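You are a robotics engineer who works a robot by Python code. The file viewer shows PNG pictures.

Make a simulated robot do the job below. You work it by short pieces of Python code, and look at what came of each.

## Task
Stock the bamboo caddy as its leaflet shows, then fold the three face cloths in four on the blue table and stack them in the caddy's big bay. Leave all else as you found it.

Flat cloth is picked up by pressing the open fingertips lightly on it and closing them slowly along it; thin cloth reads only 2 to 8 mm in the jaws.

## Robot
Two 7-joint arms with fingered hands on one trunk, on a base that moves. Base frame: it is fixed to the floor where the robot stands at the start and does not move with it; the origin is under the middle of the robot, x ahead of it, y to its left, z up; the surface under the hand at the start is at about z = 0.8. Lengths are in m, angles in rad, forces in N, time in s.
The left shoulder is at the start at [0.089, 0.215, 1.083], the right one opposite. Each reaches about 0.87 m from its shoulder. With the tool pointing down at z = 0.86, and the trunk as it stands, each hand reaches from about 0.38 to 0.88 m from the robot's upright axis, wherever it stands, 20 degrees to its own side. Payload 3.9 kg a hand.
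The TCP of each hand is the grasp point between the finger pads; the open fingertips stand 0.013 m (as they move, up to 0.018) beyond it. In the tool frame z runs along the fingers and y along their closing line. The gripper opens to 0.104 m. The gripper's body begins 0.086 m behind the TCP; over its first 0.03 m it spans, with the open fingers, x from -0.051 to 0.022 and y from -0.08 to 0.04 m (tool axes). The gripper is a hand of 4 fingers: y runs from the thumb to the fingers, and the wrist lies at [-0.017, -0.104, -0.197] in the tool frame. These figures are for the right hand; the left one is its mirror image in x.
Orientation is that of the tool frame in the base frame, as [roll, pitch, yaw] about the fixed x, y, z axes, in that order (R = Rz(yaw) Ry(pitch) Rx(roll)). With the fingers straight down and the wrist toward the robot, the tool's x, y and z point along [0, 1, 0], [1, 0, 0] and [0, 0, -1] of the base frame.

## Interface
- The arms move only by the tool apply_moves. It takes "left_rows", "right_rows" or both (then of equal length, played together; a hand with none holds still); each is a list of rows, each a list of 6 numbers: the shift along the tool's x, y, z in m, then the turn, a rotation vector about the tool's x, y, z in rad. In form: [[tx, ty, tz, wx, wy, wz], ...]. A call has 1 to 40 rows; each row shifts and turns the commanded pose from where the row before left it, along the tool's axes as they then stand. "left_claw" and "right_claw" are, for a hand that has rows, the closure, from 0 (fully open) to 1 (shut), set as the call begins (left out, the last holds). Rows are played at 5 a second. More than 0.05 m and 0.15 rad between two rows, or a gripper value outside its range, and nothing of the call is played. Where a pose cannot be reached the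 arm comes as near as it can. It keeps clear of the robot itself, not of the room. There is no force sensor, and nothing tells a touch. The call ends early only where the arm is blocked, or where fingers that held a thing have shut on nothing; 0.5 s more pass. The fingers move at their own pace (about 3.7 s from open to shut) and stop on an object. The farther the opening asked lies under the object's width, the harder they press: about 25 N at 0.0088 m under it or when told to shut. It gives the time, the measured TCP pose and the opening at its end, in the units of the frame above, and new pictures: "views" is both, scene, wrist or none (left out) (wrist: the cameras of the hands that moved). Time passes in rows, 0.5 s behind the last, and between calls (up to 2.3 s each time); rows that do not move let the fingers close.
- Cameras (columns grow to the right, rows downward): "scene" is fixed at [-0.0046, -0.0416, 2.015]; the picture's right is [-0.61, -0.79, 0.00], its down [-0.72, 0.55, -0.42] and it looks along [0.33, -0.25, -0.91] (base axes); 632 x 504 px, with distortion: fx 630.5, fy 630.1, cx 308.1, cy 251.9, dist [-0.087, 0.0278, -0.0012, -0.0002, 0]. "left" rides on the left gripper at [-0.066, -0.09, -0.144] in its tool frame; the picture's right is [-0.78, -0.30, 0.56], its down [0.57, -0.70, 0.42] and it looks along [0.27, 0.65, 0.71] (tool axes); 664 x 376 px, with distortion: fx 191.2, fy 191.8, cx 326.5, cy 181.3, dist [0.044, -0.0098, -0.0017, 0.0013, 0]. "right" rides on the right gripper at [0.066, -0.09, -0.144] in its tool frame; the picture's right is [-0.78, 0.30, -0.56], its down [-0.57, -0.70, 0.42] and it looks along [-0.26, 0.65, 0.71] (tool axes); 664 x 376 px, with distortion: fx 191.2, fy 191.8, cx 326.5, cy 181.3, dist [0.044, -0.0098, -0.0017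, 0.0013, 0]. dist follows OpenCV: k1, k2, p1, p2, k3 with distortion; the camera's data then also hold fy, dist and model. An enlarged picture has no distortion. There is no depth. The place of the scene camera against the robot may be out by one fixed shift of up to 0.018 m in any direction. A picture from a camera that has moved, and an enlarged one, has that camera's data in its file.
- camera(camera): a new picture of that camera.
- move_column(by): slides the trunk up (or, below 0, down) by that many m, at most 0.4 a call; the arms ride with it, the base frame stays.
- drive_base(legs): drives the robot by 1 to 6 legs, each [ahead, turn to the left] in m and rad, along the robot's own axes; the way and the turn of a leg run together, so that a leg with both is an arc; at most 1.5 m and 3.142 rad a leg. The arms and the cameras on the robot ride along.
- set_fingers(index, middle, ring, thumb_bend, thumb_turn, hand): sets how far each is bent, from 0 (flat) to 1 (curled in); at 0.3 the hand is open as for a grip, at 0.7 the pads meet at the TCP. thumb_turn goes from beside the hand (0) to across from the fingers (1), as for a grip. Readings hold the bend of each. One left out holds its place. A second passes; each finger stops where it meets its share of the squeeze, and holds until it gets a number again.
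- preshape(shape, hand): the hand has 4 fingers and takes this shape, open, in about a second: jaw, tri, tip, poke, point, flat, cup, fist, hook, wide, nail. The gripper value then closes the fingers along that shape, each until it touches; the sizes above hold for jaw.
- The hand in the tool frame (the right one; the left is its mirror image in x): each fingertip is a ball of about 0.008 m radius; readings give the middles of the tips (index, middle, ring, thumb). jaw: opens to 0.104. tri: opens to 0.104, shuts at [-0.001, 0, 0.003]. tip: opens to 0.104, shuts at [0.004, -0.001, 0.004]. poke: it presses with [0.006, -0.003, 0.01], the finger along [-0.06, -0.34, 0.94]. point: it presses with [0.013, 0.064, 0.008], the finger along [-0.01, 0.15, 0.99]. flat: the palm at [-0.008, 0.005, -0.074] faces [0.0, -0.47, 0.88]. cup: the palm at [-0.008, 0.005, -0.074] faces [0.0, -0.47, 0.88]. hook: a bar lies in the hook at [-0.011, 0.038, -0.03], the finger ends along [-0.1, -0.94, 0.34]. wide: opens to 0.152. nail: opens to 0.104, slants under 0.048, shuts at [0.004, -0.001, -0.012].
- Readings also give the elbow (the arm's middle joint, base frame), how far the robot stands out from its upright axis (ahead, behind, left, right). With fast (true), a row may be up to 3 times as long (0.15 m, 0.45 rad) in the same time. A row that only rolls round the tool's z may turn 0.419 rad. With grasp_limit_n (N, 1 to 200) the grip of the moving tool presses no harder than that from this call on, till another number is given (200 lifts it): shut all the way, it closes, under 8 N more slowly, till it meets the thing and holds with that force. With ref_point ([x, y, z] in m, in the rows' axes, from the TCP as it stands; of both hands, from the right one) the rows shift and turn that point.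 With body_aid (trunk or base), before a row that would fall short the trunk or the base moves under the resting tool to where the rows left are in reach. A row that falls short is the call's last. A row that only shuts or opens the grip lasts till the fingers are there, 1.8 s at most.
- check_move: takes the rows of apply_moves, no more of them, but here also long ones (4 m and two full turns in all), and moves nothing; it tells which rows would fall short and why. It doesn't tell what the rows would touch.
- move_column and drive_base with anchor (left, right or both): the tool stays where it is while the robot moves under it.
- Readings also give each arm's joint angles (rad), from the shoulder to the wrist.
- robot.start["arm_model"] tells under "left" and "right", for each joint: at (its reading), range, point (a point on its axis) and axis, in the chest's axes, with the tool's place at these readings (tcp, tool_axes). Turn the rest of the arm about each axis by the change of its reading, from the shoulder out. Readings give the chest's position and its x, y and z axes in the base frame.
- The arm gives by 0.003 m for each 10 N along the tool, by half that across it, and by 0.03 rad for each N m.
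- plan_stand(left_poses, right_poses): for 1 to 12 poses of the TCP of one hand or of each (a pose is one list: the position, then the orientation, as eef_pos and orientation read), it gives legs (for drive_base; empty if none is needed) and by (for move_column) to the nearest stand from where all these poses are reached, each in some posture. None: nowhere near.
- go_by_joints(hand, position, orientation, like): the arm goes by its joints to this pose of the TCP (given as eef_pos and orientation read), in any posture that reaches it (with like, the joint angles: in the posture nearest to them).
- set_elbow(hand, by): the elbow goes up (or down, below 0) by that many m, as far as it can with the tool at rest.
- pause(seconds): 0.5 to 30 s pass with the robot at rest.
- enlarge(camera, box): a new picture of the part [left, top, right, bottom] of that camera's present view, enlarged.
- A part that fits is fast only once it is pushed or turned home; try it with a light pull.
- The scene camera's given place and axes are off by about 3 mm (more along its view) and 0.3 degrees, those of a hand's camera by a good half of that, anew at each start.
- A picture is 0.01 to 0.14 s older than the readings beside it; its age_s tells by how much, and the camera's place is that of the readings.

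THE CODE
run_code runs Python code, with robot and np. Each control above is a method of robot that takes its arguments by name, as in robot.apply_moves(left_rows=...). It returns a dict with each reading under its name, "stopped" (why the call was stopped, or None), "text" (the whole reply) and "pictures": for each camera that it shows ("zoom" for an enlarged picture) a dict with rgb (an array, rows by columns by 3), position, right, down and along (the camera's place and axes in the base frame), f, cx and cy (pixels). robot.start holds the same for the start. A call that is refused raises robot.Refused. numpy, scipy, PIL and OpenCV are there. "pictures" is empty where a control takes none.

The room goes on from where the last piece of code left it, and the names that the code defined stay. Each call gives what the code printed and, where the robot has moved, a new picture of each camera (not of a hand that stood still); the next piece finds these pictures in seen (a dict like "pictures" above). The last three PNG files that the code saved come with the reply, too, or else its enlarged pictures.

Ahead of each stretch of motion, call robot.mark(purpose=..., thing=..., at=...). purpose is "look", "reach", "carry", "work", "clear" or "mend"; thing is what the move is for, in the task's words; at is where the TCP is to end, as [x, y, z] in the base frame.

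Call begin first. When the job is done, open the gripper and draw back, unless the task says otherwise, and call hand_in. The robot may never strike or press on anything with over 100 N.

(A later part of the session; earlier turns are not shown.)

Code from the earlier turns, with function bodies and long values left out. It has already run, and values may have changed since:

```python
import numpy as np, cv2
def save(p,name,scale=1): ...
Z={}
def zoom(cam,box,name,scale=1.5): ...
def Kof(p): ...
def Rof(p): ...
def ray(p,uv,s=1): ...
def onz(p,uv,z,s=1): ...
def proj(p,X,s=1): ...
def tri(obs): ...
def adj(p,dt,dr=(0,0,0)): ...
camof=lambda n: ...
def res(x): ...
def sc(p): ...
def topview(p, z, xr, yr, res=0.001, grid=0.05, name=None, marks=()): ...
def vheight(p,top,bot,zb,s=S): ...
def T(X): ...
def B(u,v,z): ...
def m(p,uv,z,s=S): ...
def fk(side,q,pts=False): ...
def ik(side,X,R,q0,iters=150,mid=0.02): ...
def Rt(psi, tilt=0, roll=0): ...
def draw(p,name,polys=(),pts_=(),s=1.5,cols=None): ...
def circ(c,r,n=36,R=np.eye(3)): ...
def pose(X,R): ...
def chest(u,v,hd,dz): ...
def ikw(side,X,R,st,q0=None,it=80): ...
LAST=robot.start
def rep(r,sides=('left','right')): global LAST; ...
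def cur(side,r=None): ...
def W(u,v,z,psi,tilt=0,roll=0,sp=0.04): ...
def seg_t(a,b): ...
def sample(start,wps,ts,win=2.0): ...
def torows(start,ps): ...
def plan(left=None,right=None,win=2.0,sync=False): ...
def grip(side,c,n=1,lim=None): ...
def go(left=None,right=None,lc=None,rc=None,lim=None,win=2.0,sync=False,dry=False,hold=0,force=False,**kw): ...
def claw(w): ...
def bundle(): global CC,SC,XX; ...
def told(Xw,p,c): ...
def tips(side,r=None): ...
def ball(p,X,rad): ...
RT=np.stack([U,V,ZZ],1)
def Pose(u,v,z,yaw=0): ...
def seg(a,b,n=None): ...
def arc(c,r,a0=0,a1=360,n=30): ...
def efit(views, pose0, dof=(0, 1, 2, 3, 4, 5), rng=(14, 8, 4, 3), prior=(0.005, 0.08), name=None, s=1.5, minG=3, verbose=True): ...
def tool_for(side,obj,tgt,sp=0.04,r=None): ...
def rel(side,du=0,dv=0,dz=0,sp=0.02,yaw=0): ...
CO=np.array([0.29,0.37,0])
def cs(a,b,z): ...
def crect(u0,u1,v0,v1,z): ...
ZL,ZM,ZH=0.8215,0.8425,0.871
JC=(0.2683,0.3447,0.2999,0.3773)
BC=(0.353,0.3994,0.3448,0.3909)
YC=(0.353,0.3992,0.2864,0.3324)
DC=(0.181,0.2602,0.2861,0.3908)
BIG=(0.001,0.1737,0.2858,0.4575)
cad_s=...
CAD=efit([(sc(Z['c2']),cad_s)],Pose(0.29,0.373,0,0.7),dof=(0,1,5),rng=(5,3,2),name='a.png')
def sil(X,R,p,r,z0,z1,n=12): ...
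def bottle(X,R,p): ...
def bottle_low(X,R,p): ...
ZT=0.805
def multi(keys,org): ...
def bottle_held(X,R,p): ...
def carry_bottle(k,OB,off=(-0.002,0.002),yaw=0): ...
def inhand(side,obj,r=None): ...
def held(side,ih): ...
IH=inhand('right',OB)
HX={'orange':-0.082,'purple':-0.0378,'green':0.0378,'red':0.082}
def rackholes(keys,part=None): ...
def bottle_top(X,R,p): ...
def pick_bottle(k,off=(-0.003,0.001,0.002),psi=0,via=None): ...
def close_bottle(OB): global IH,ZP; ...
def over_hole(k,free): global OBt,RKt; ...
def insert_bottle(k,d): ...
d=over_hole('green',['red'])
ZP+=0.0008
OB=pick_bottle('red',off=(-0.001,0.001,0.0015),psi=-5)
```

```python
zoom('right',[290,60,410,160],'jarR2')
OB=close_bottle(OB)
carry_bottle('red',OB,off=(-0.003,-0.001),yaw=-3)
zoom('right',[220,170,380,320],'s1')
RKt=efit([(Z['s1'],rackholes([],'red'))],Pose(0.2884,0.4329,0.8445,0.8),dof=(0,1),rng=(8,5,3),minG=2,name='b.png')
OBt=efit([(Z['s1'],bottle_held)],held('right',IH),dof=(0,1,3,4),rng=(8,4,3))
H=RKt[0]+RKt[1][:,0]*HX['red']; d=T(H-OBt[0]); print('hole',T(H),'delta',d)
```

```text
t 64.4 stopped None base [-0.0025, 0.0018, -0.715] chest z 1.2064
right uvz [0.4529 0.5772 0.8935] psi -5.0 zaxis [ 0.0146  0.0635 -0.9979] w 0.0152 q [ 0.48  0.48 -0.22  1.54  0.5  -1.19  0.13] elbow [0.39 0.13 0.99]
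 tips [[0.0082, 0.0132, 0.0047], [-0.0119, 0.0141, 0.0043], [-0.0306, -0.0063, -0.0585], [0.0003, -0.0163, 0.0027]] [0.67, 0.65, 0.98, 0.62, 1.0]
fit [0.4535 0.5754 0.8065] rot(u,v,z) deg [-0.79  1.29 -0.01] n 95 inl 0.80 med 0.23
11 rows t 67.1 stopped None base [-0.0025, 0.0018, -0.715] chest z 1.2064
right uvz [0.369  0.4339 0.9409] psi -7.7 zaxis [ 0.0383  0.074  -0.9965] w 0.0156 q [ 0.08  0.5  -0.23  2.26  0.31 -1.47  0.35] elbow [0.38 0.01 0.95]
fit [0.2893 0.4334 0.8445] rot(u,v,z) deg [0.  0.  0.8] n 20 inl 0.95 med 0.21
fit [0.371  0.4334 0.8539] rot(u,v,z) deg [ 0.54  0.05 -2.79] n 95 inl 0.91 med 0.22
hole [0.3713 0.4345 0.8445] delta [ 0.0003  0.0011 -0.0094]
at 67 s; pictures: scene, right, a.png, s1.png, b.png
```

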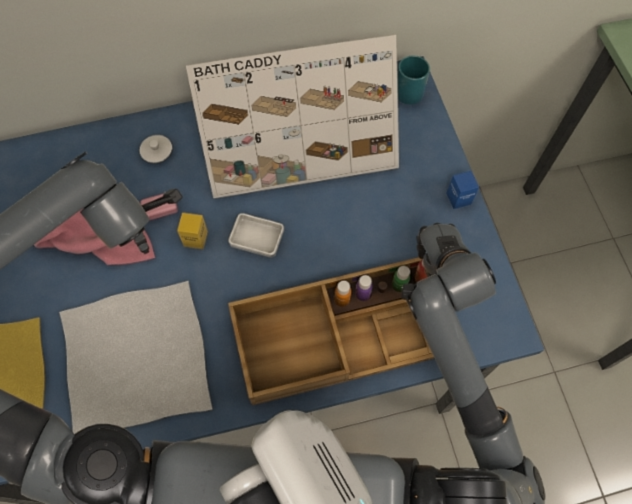

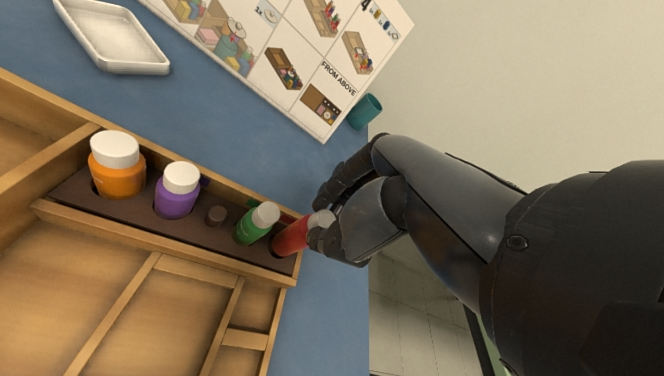

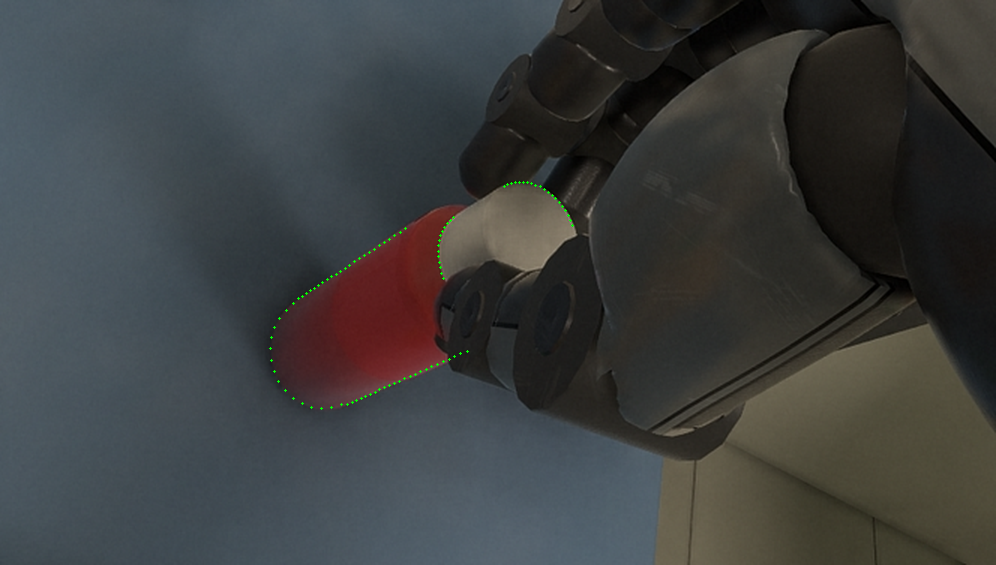

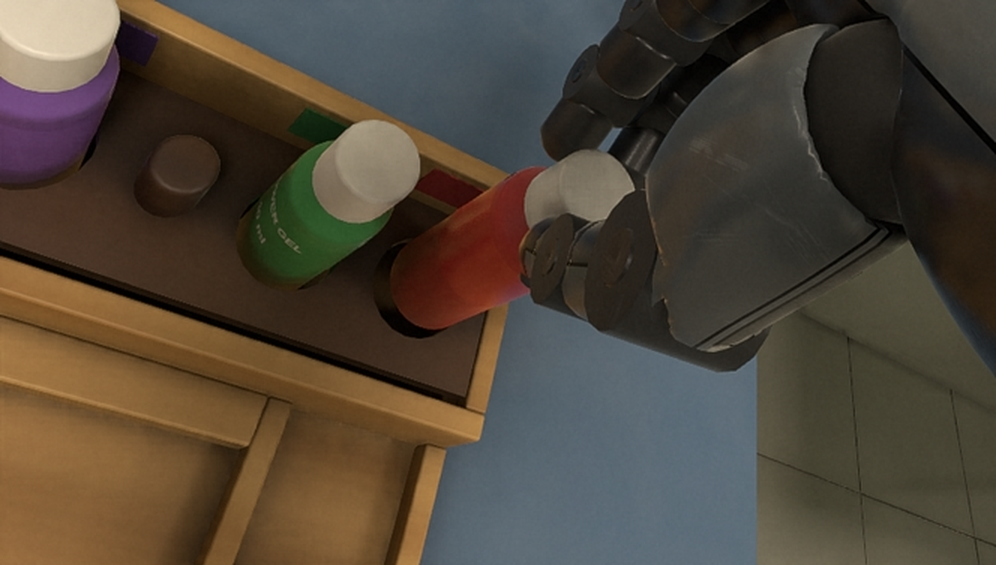

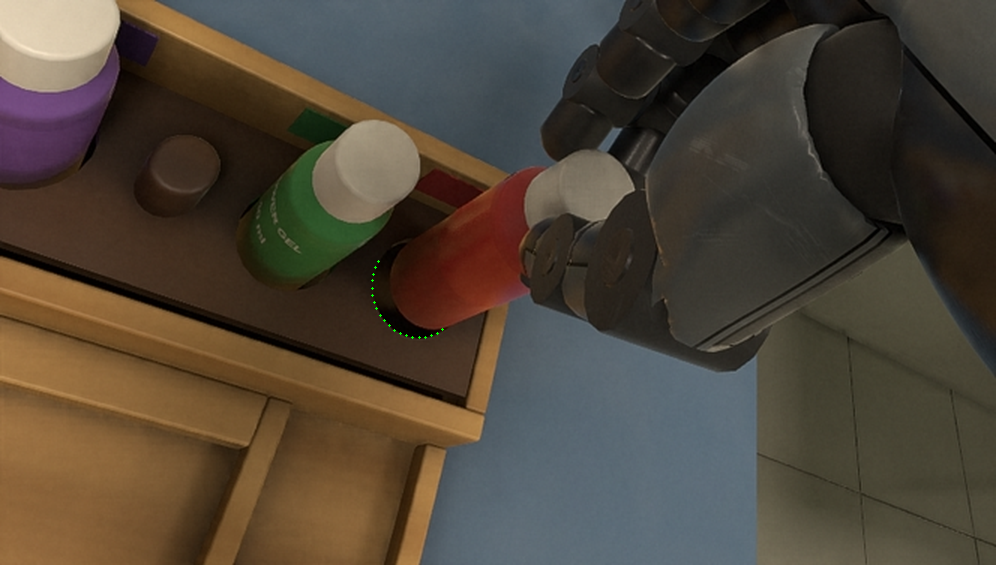

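```python
insert_bottle('red',d-np.array([0.0003,0.0006,0]))
BXH=0.073; BXW=0.021
def boxedges(hx,hy,h,which='all'):
    def f(X,R,p):
        c=R.T@(np.array(p['position'])-X); L=[]
        fv={'x+':c[0]>hx,'x-':c[0]<-hx,'y+':c[1]>hy,'y-':c[1]<-hy,'z+':c[2]>h}
        def add(a,b): a=np.array(a,float);b=np.array(b,float); L.append(seg(a+(b-a)*0.06,b+(a-b)*0.06,max(8,int(np.linalg.norm(b-a)/0.002))))
        for sx,kx in((1,'x+'),(-1,'x-')):
            for sy,ky in((1,'y+'),(-1,'y-')):
                if fv[kx] or fv[ky]: add((sx*hx,sy*hy,0),(sx*hx,sy*hy,h))
            if fv[kx]: add((sx*hx,-hy,0),(sx*hx,hy,0))
            add((sx*hx,-hy,h),(sx*hx,hy,h))
        for sy,ky in((1,'y+'),(-1,'y-')):
            if fv[ky]: add((-hx,sy*hy,0),(hx,sy*hy,0))
            add((-hx,sy*hy,h),(hx,sy*hy,h))
        return L
    return f
def masked(f,test):
    cache={}
    def g(X,R,p):
        if id(p) not in cache: cache[id(p)]=test(p)
        M=cache[id(p)]; out=[]
        for L in (f(X,R,p) if callable(f) else f):
            u=np.round(proj(p,X+L@R.T)).astype(int); ok=(u[:,0]>=0)&(u[:,1]>=0)&(u[:,0]<M.shape[1])&(u[:,1]<M.shape[0])
            ok[ok]=~M[u[ok,1],u[ok,0]]
            idx=np.where(ok)[0]
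            for grp in np.split(idx,np.where(np.diff(idx)>1)[0]+1):
                if len(grp)>=3: out.append(L[grp])
        return out
    return g
def greymask(p,th=60):
    h=cv2.cvtColor(cv2.GaussianBlur(p['rgb'],(0,0),1.5),cv2.COLOR_RGB2HSV); M=((h[...,1]<th)|(h[...,2]<22)).astype(np.uint8)
    M=cv2.morphologyEx(M,cv2.MORPH_OPEN,np.ones((5,5),np.uint8)); M=cv2.morphologyEx(M,cv2.MORPH_CLOSE,np.ones((15,15),np.uint8))
    return cv2.dilate(M,np.ones((9,9),np.uint8))>0
box=boxedges(BXW,BXW,BXH)
BLUE=efit([(sc(Z['m']),box)],Pose(0.523,0.612,ZT,3.5),dof=(0,1,5),rng=(8,4,2),name='a.png')
YEL=efit([(sc(Z['e']),box)],Pose(-0.051,0.649,ZT,-22),dof=(0,1,5),rng=(8,4,2),name='b.png')
for psi in (90,-90):
    print(ikw('right',B(0.376,0.373,0.89),Rt(psi,3),(0,0,-17,0.15),LAST['right_joint angles']))
```

```text
6 rows t 68.8 stopped None base [-0.0025, 0.0018, -0.715] chest z 1.2064
right uvz [0.3687 0.4352 0.9228] psi -7.7 zaxis [ 0.0383  0.074  -0.9965] w 0.0154 q [ 0.06  0.5  -0.25  2.23  0.28 -1.42  0.34] elbow [0.37 0.   0.95]
fit [0.3725 0.4348 0.8358] rot(u,v,z) deg [ 0.73 -0.88 -2.8 ] n 95 inl 0.80 med 0.25
slip [0.0014 0.0004 0.    ] track [-0.0008  0.0002 -0.0001]
5 rows t 70.2 stopped None base [-0.0025, 0.0018, -0.715] chest z 1.2064
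right uvz [0.3689 0.436  0.9029] psi -7.8 zaxis [ 0.0384  0.0739 -0.9965] w 0.0154 q [ 0.03  0.49 -0.26  2.2   0.26 -1.36  0.34] elbow [ 0.37 -0.    0.95]
t 71.5 stopped None base [-0.0025, 0.0018, -0.715] chest z 1.2064
right uvz [0.3689 0.4358 0.9025] psi -7.8 zaxis [ 0.0384  0.0739 -0.9965] w 0.0408 q [ 0.03  0.49 -0.26  2.2   0.26 -1.35  0.34] elbow [ 0.37 -0.    0.95]
 tips [[0.0085, 0.0293, 0.0045], [-0.011, 0.0288, 0.0039], [-0.0301, -0.0077, -0.0548], [0.0003, -0.0291, 0.0024]] [0.54, 0.54, 0.96, 0.54, 1.0]
fit [0.5222 0.6105 0.805 ] rot(u,v,z) deg [0.   0.   3.37] n 233 inl 1.00 med 0.24
fit [-0.0516  0.6499  0.805 ] rot(u,v,z) deg [  0.     0.   -21.92] n 234 inl 1.00 med 0.23
(array([ 0.4101,  1.1355, -0.4413,  1.8435,  1.8768, -1.4712, -1.3209]), np.float64(3.5175103107410873e-16), array([[0.1671, 0.022 , 1.2073],
       [0.2355, 0.0096, 1.2089],
       [0.3161, 0.0093, 1.1769],
       [0.5043, 0.0381, 1.1019],
       [0.5034, 0.1512, 1.1002],
       [0.4906, 0.3898, 1.0809],
       [0.4552, 0.3899, 1.0387]]))
(array([ 0.0451, -0.1805, -0.2444,  1.9295, -0.9056, -1.8379,  1.2037]), np.float64(1.9258862246937153e-16), array([[0.1671, 0.022 , 1.2073],
       [0.2338, 0.0025, 1.2073],
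       [0.2199, 0.0105, 1.122 ],
       [0.1888, 0.0585, 0.9256],
       [0.1952, 0.1696, 0.9454],
       [0.2614, 0.3561, 1.0809],
       [0.2968, 0.3561, 1.0387]]))
at 72 s; pictures: scene, right, s2.png, a.png, b.png
```

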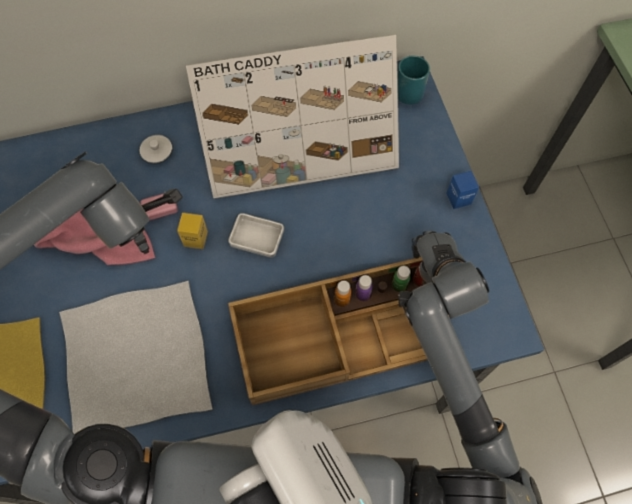

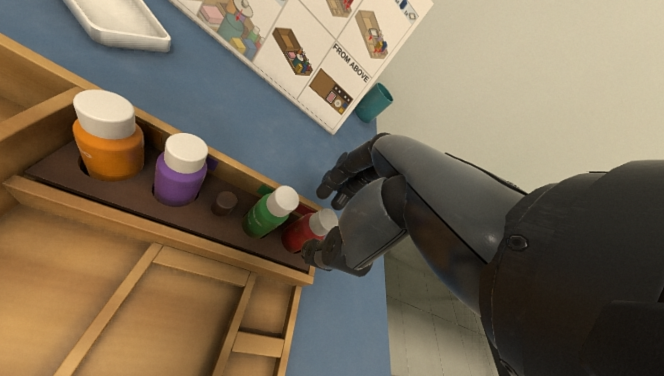

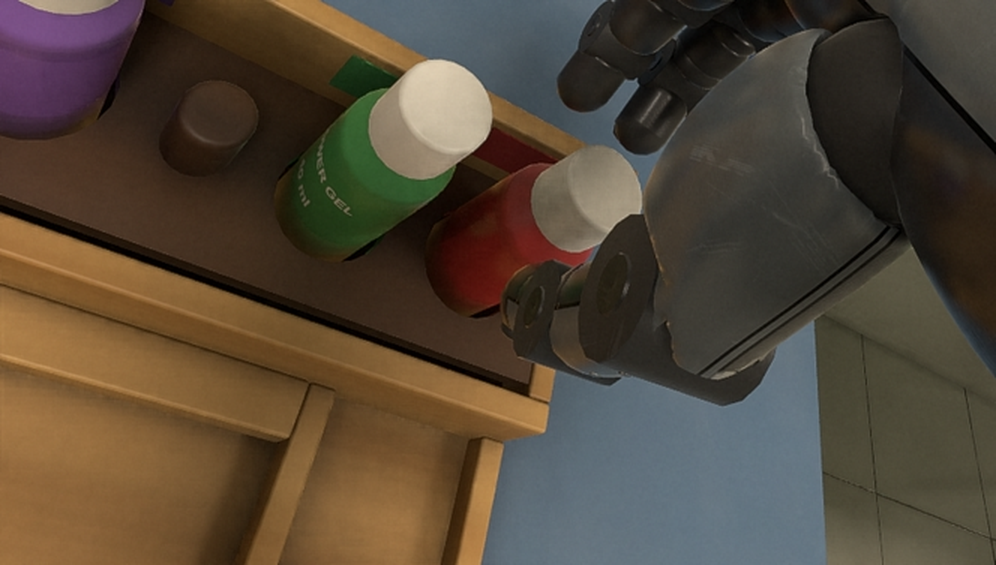

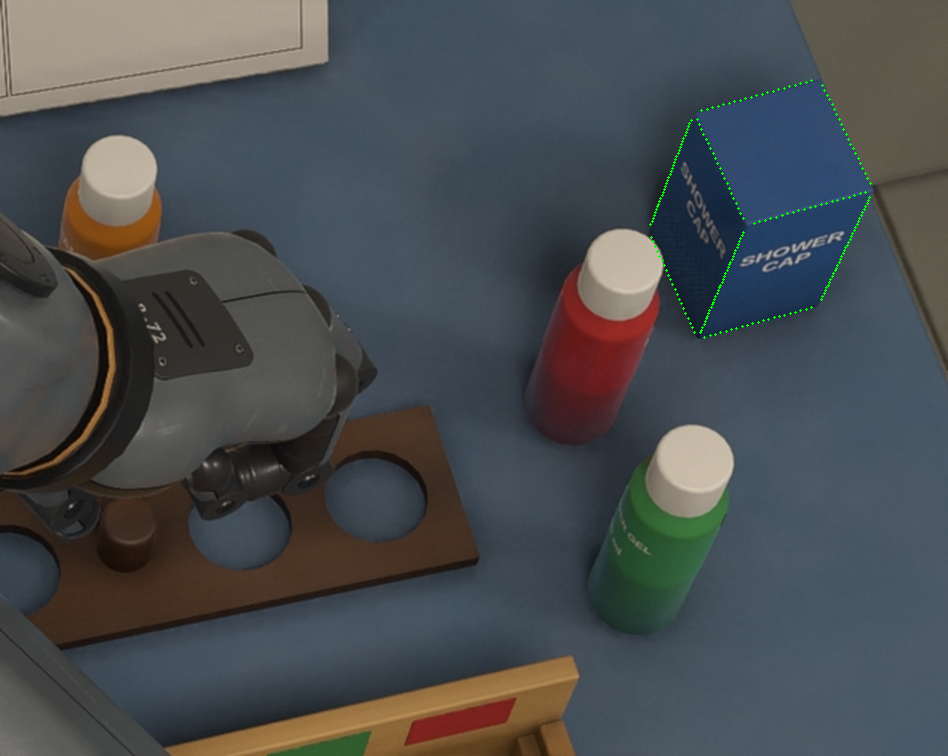

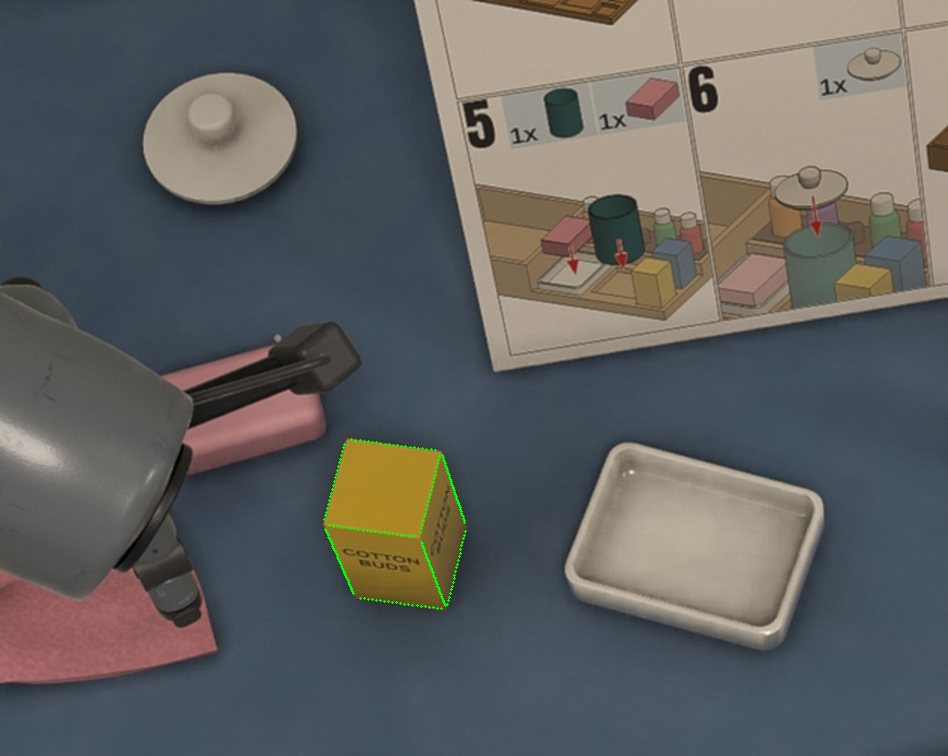

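```python
Bt=BLUE[0]+B(-0.001,0.001,0.0015); R=Rt(3.4,2); K=Bt+[0,0,0.058]-R@np.array([-0.001,0.0,0])
robot.mark(purpose='reach',thing='blue box',at=list(K))
go(right=[rel('right',0,0,0.04,0.025),(K+[0,0,0.068],R,0.04),(K,R,0.02)],rc=claw(0.062))
zoom('right',[230,150,390,300],'r9')
o=efit([(Z['r9'],masked(box,greymask))],(Bt,BLUE[1]),dof=(0,1,5),rng=(14,6,3),name='a.png')
print('in tool',inhand('right',(o[0]+[0,0,0.055],RT))[0])
```

```text
13 rows t 74.6 stopped None base [-0.0025, 0.0018, -0.715] chest z 1.2064
right uvz [0.5205 0.6102 0.864 ] psi 3.0 zaxis [-0.0019  0.0355 -0.9994] w 0.0592 q [ 0.71  0.52 -0.21  1.08  0.78 -1.06 -0.26] elbow [0.41 0.18 1.04]
fit [0.5223 0.6116 0.8065] rot(u,v,z) deg [0.   0.   2.69] n 85 inl 0.86 med 0.20
in tool [-0.0019  0.0012  0.0025]
at 75 s; pictures: scene, right, r9.png, a.png
```

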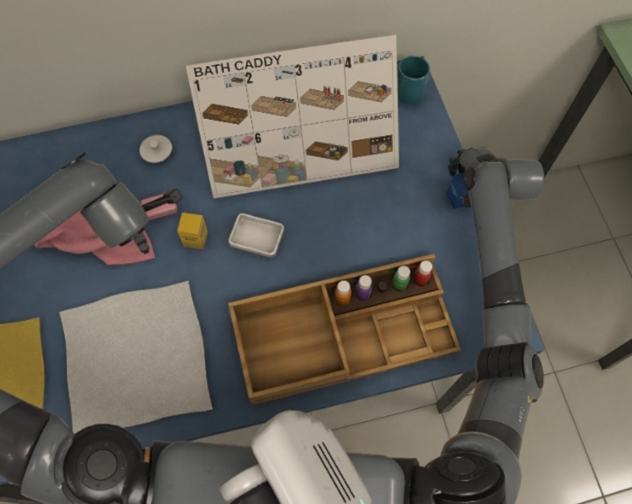

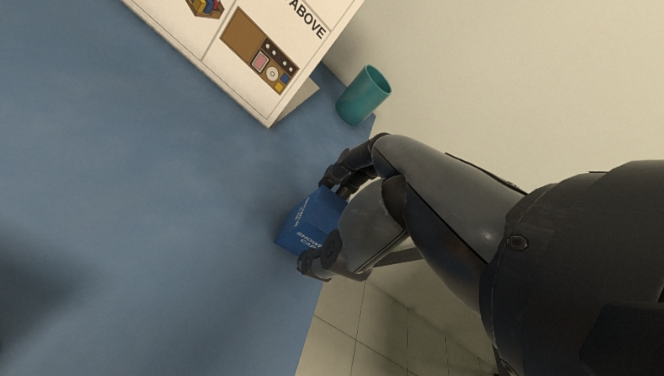

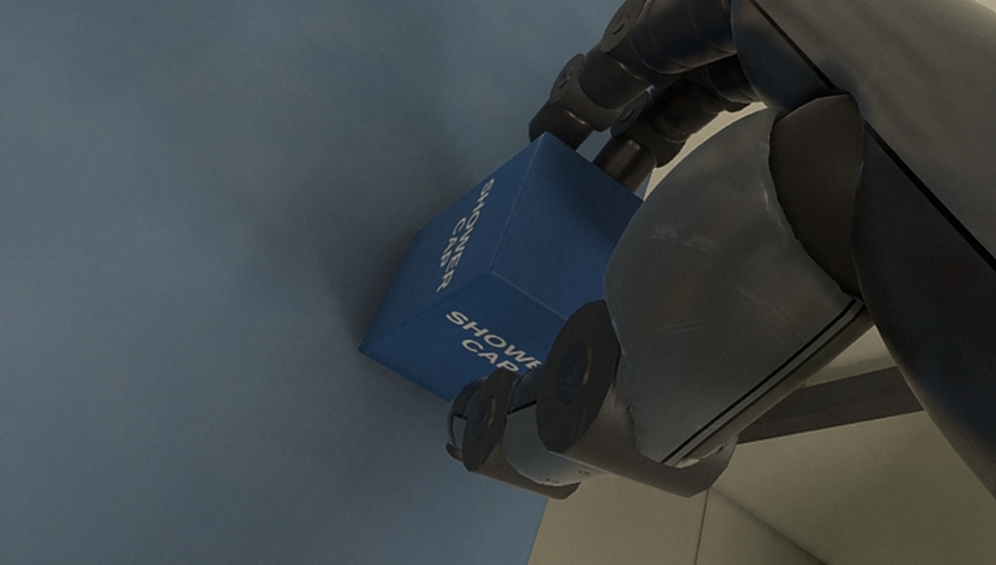

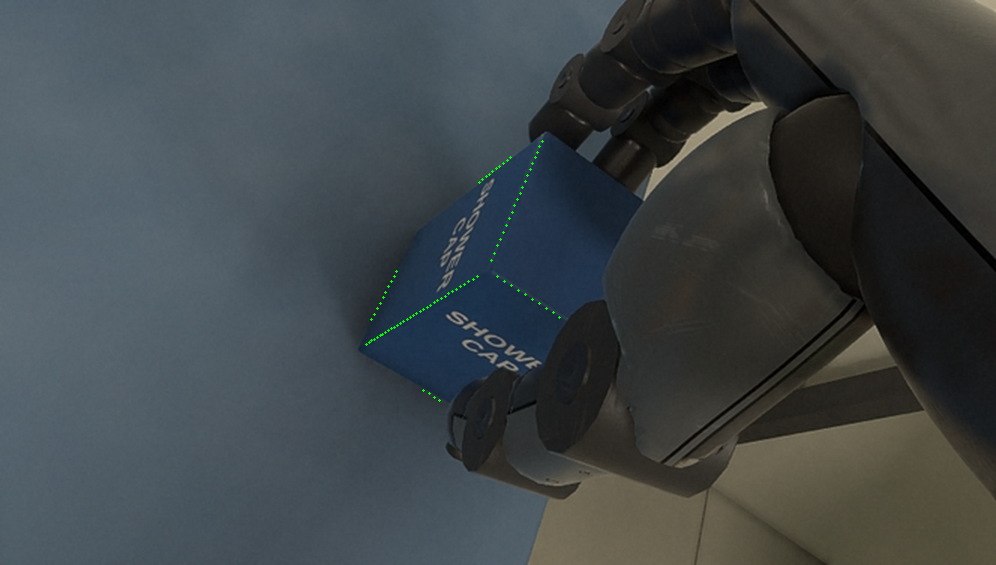

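```python
zoom('right',[260,40,420,150],'jarR3')
zoom('scene',[220,230,470,420],'c2')
CAD=efit([(sc(Z['c2']),cad_s)],CAD,dof=(0,1,5),rng=(4,3,2))
def colmask(lo,hi,k=11):
    def f(p):
        h=cv2.cvtColor(cv2.GaussianBlur(p['rgb'],(0,0),1.2),cv2.COLOR_RGB2HSV); M=cv2.inRange(h,np.array(lo),np.array(hi))
        M=cv2.morphologyEx(M,cv2.MORPH_OPEN,np.ones((3,3),np.uint8))
        return cv2.dilate(M,np.ones((k,k),np.uint8))==0
    return f
bluem=colmask((98,120,20),(120,255,255))
grip('right',claw(0.03),lim=15); ZP=cur('right')[0][2]
zoom('right',[230,150,390,300],'r9')
OB=efit([(Z['r9'],masked(box,bluem))],o,dof=(0,1,3,4,5),rng=(14,6,3),name='a.png',minG=2); IH=inhand('right',OB)
def cadpt(u,v,z): return CAD[0]+CAD[1]@np.array([u-CO[0],v-CO[1],z])
for k,c_ in(('blue',BC),('yel',YC),('jar',JC),('dish',DC),('big',BIG)): print(k,T(cadpt((c_[0]+c_[1])/2,(c_[2]+c_[3])/2,0.813)))
```

```text
fit [0.2905 0.3746 0.    ] rot(u,v,z) deg [0.   0.   0.73] n 709 inl 0.96 med 0.29
t 75.9 stopped None base [-0.0025, 0.0018, -0.715] chest z 1.2064
right uvz [0.5205 0.6104 0.8637] psi 3.0 zaxis [-0.0019  0.0355 -0.9994] w 0.0384 q [ 0.71  0.52 -0.22  1.07  0.78 -1.06 -0.26] elbow [0.41 0.18 1.04]
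 tips [[0.0088, 0.0267, 0.0045], [-0.0116, 0.0267, 0.0024], [-0.0298, -0.007, -0.0601], [0.0003, -0.0261, 0.002]] [0.55, 0.56, 0.99, 0.55, 1.0]
fit [0.5231 0.6102 0.8065] rot(u,v,z) deg [ 0.89 -0.79  1.75] n 159 inl 0.78 med 0.37
blue [0.3767 0.3736 0.813 ]
yel [0.3773 0.3151 0.813 ]
jar [0.3074 0.3434 0.813 ]
dish [0.2215 0.3422 0.813 ]
big [0.0878 0.3737 0.813 ]
at 76 s; pictures: scene, right, c2.png, r9.png, a.png
```

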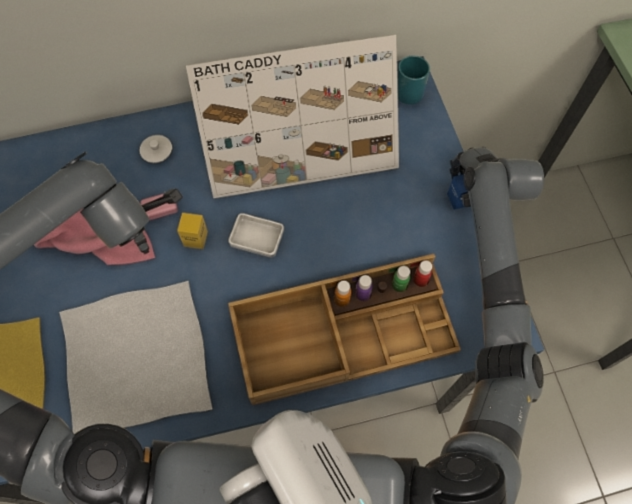

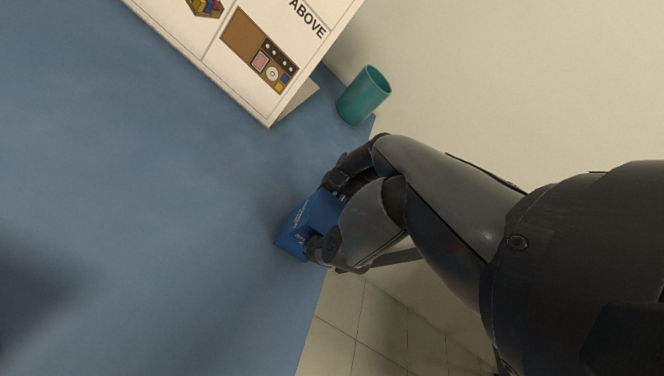

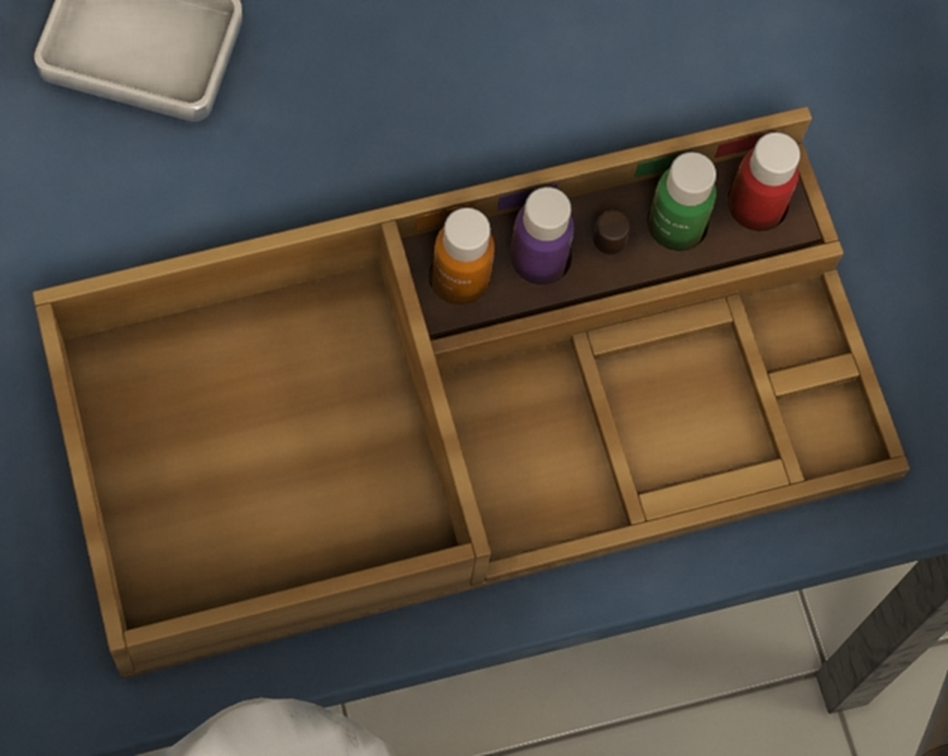

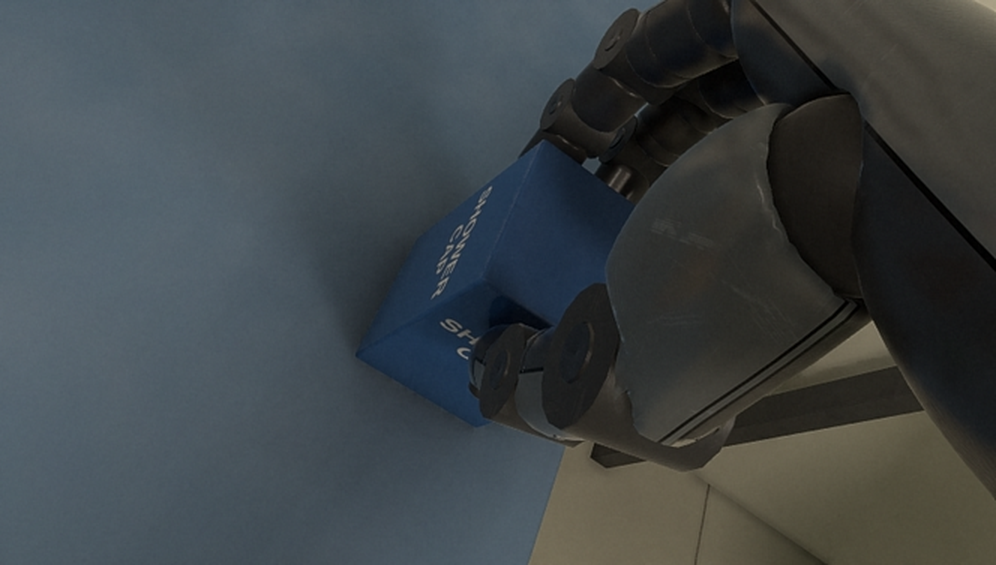

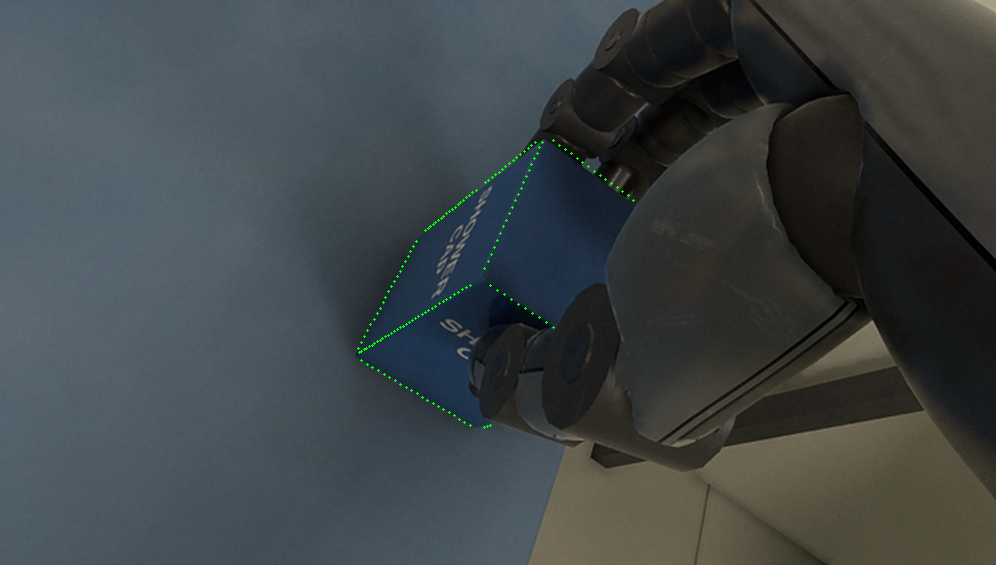

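```python
robot.mark(purpose='carry',thing='blue box',at=list(B(0.376,0.373,0.872)))
f=lambda *a,sp=0.04: tool_for('right',OB,Pose(*a),sp)
go(right=[f(0.52,0.60,0.85,5,sp=0.03),f(0.49,0.45,0.865,50),f(0.44,0.372,0.865,78),f(0.376,0.367,0.86,90.7,sp=0.03),f(0.376,0.370,0.830,90.7,sp=0.015)])
zoom('right',[190,150,400,340],'s1')
zoom('scene',[385,265,485,365],'q');
```

```text
17 rows t 79.7 stopped None base [-0.0025, 0.0018, -0.715] chest z 1.2054
right uvz [0.376  0.368  0.8883] psi 92.1 zaxis [-0.025  -0.0169 -0.9995] w 0.0376 q [ 0.32  0.9  -0.24  1.85  1.67 -1.71 -1.28] elbow [0.47 0.04 1.04]
at 80 s; pictures: scene, right, s1.png, q.png
```

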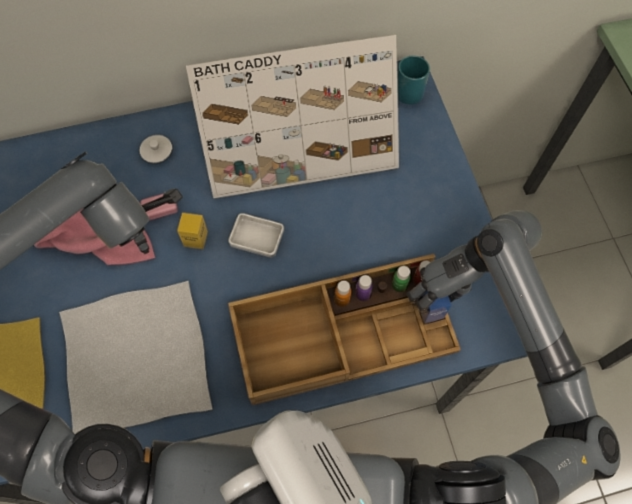

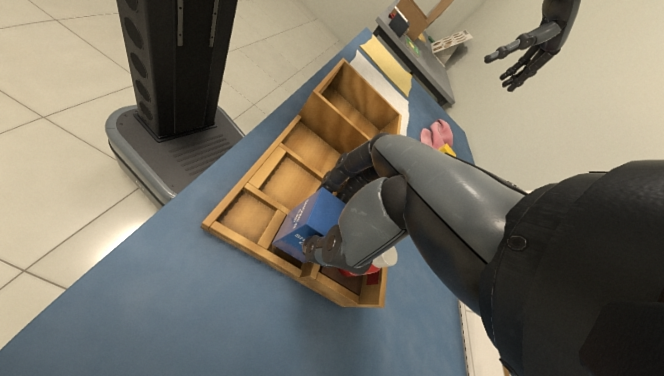

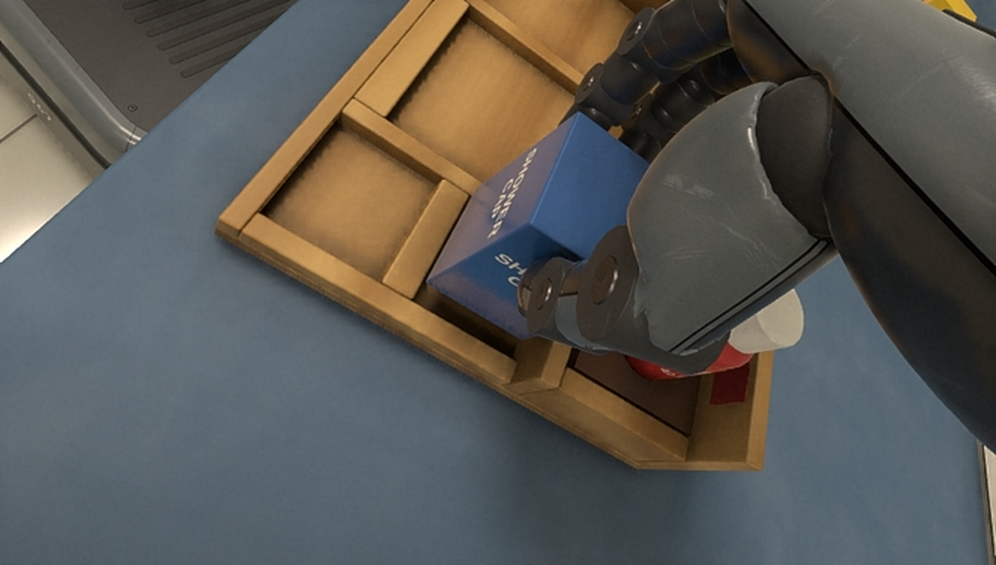

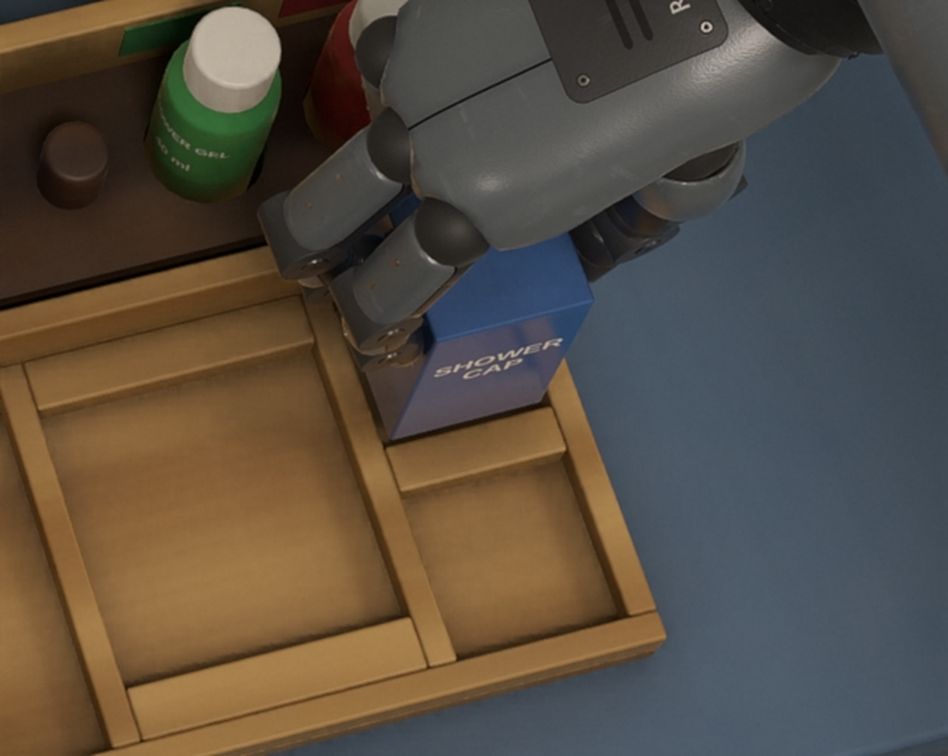

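```python
BASEPIC=seen['right']; zoom('right',[80,0,260,220],'base')
def woodmask(p): return colmask((10,90,50),(26,255,255),9)(p)
cad_r=crect(*YC,ZL)+crect(*JC,ZL)+[cs((BC[0],BC[2]),(BC[1],BC[2]),ZL),cs((BC[1],BC[2]),(BC[1],BC[3]),ZL),cs((0.27,0.279),(0.407,0.279),ZL)]
CT=efit([(Z['s1'],masked(cad_r,woodmask))],CAD,dof=(0,1,2,5),rng=(12,6,3,2),name='a.png')
o=efit([(Z['s1'],masked(box,colmask((98,100,20),(135,255,255))))],held('right',IH),dof=(0,1,3,4,5),rng=(6,4,3),name='b.png',minG=2)
def cpt(C_,u,v,z): return C_[0]+C_[1]@np.array([u-CO[0],v-CO[1],z])
tg=cpt(CT,(BC[0]+BC[1])/2,(BC[2]+BC[3])/2,ZL); print('cell',T(tg),'delta',T(tg-o[0]))
q=sc(Z['q']); print([m(q,uv,0.829) for uv in [(391,438),(543,401)]],[m(q,uv,ZL) for uv in [(385,448),(551,406)]])
```

```text
fit [0.2945 0.3705 0.0023] rot(u,v,z) deg [0.   0.   0.94] n 290 inl 0.97 med 0.26
fit [0.3812 0.3646 0.8311] rot(u,v,z) deg [-1.91  2.76 91.59] n 68 inl 0.99 med 0.16
cell [0.3808 0.3697 0.8238] delta [-0.0004  0.0052 -0.0073]
[array([0.3549, 0.3499, 0.829 ]), array([0.3966, 0.3502, 0.829 ])] [array([0.3545, 0.3497, 0.8215]), array([0.4004, 0.3504, 0.8215])]
at 80 s; pictures: base.png, a.png, b.png
```

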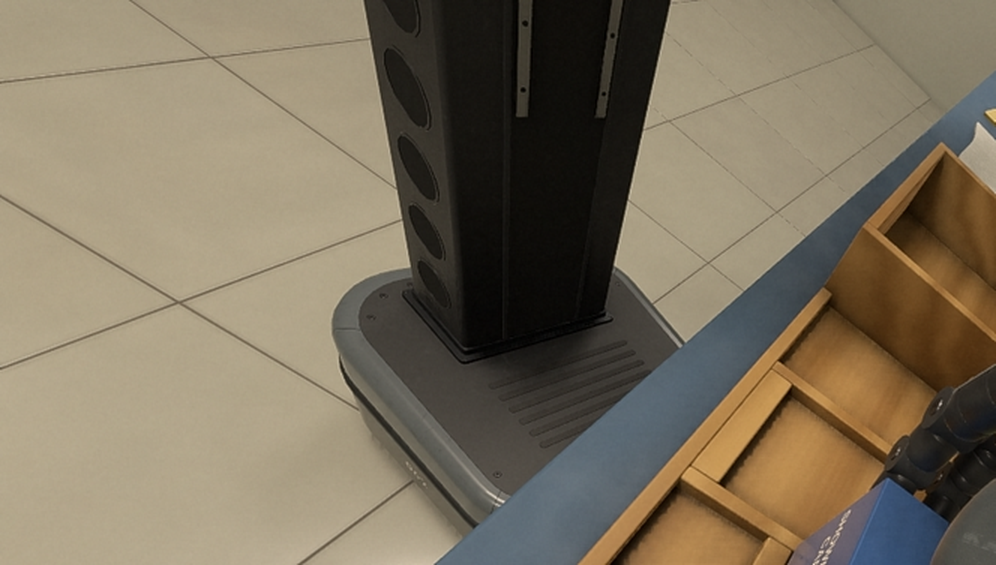

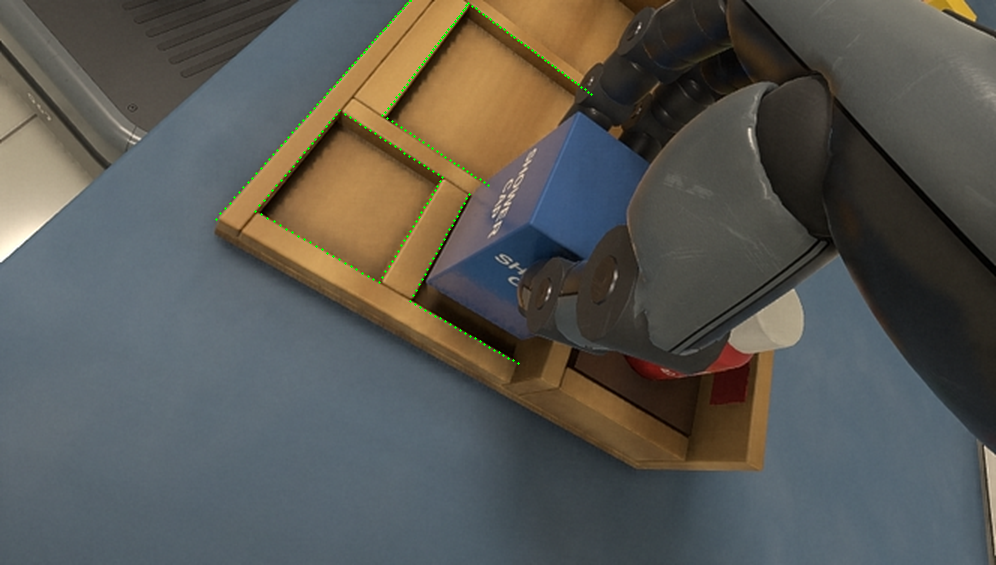

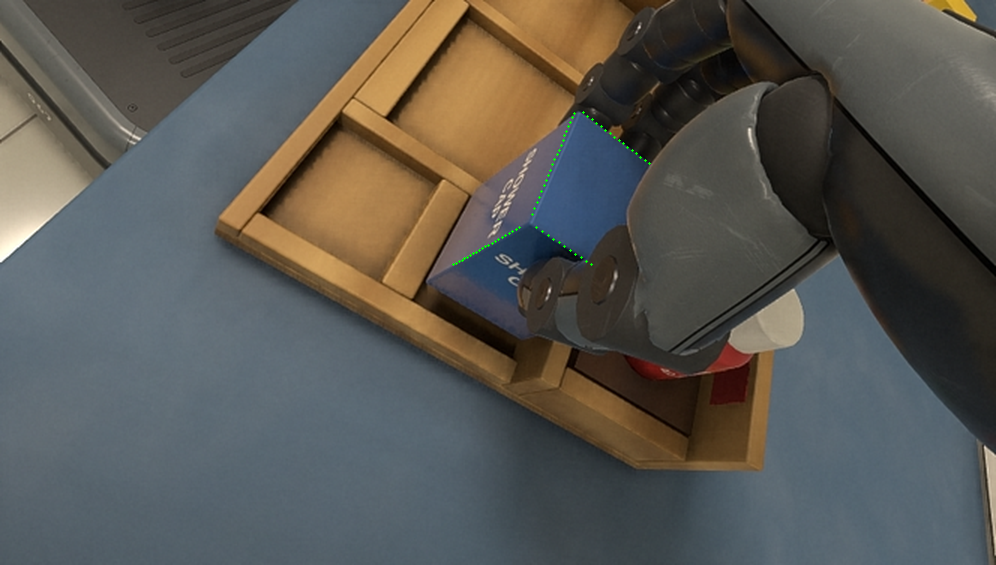

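```python
def toworld(p,Ct,Cw):
    D=Cw[1]@Ct[1].T; q=dict(p); q['position']=Cw[0]+D@(np.array(p['position'])-Ct[0])
    for k in('right','down','along'): q[k]=D@np.array(p[k])
    return q
def polymask(polys,s=1.5):
    def f(p):
        M=np.zeros(p['rgb'].shape[:2],np.uint8)
        for pl in polys: cv2.fillPoly(M,[np.round(np.array(pl)/s).astype(np.int32)],1)
        return M>0
    return f
w1=toworld(Z['s1'],CT,CAD)
o=efit([(w1,masked(box,polymask([[(510,290),(540,250),(600,220),(620,190),(660,130),(900,130),(900,400),(520,400)]]))),(q,masked(box,polymask([[(200,0),(900,0),(700,230),(480,260),(440,350),(380,380),(200,300)]])))],Pose(0.3757,0.370,0.829,91),rng=(8,4,3),name='b.png',minG=2,s=1.2)
print(T(cadpt((BC[0]+BC[1])/2,(BC[2]+BC[3])/2,ZL)-o[0]))
```

```text
fit [0.3741 0.3706 0.8295] rot(u,v,z) deg [ 0.07  0.98 91.91] n 278 inl 0.73 med 0.67
[ 0.0026  0.0029 -0.008 ]
at 80 s; pictures: b.png
```

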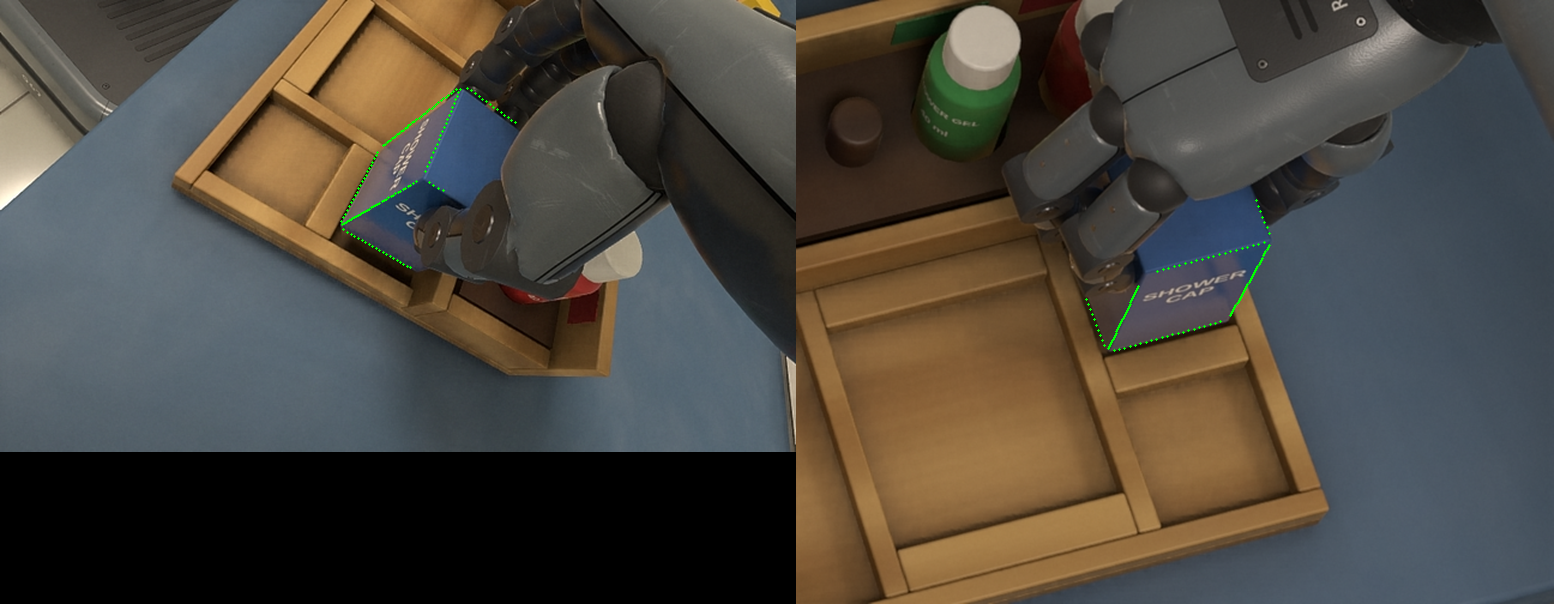

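```python
go(right=[rel('right',0.0023,0.0026,-0.002,0.003,yaw=-0.8),rel('right',0.0023,0.0026,-0.0158,0.005,yaw=-0.8)])
robot.mark(purpose='clear',thing='blue box',at=list(B(0.56,0.38,0.96)))
grip('right',claw(0.058))
zoom('scene',[385,265,485,365],'q')
zoom('left',[370,140,490,245],'soapL')
zoom('left',[505,165,664,285],'dishL');
```

```text
6 rows t 81.2 stopped None base [-0.0025, 0.0018, -0.715] chest z 1.2054
right uvz [0.3785 0.3712 0.8733] psi 91.6 zaxis [-0.0252 -0.0147 -0.9996] w 0.0376 q [ 0.32  0.89 -0.26  1.82  1.64 -1.69 -1.31] elbow [0.47 0.04 1.04]
t 82.8 stopped None base [-0.0025, 0.0018, -0.715] chest z 1.2054
right uvz [0.3784 0.371  0.8734] psi 91.6 zaxis [-0.0252 -0.0147 -0.9996] w 0.0572 q [ 0.32  0.89 -0.26  1.82  1.64 -1.69 -1.31] elbow [0.47 0.04 1.04]
 tips [[0.0103, 0.0356, 0.0041], [-0.0108, 0.0367, 0.0041], [-0.0304, -0.007, -0.0539], [-0.0004, -0.0381, 0.0034]] [0.48, 0.48, 0.95, 0.48, 1.0]
at 83 s; pictures: scene, right, q.png, soapL.png, dishL.png
```

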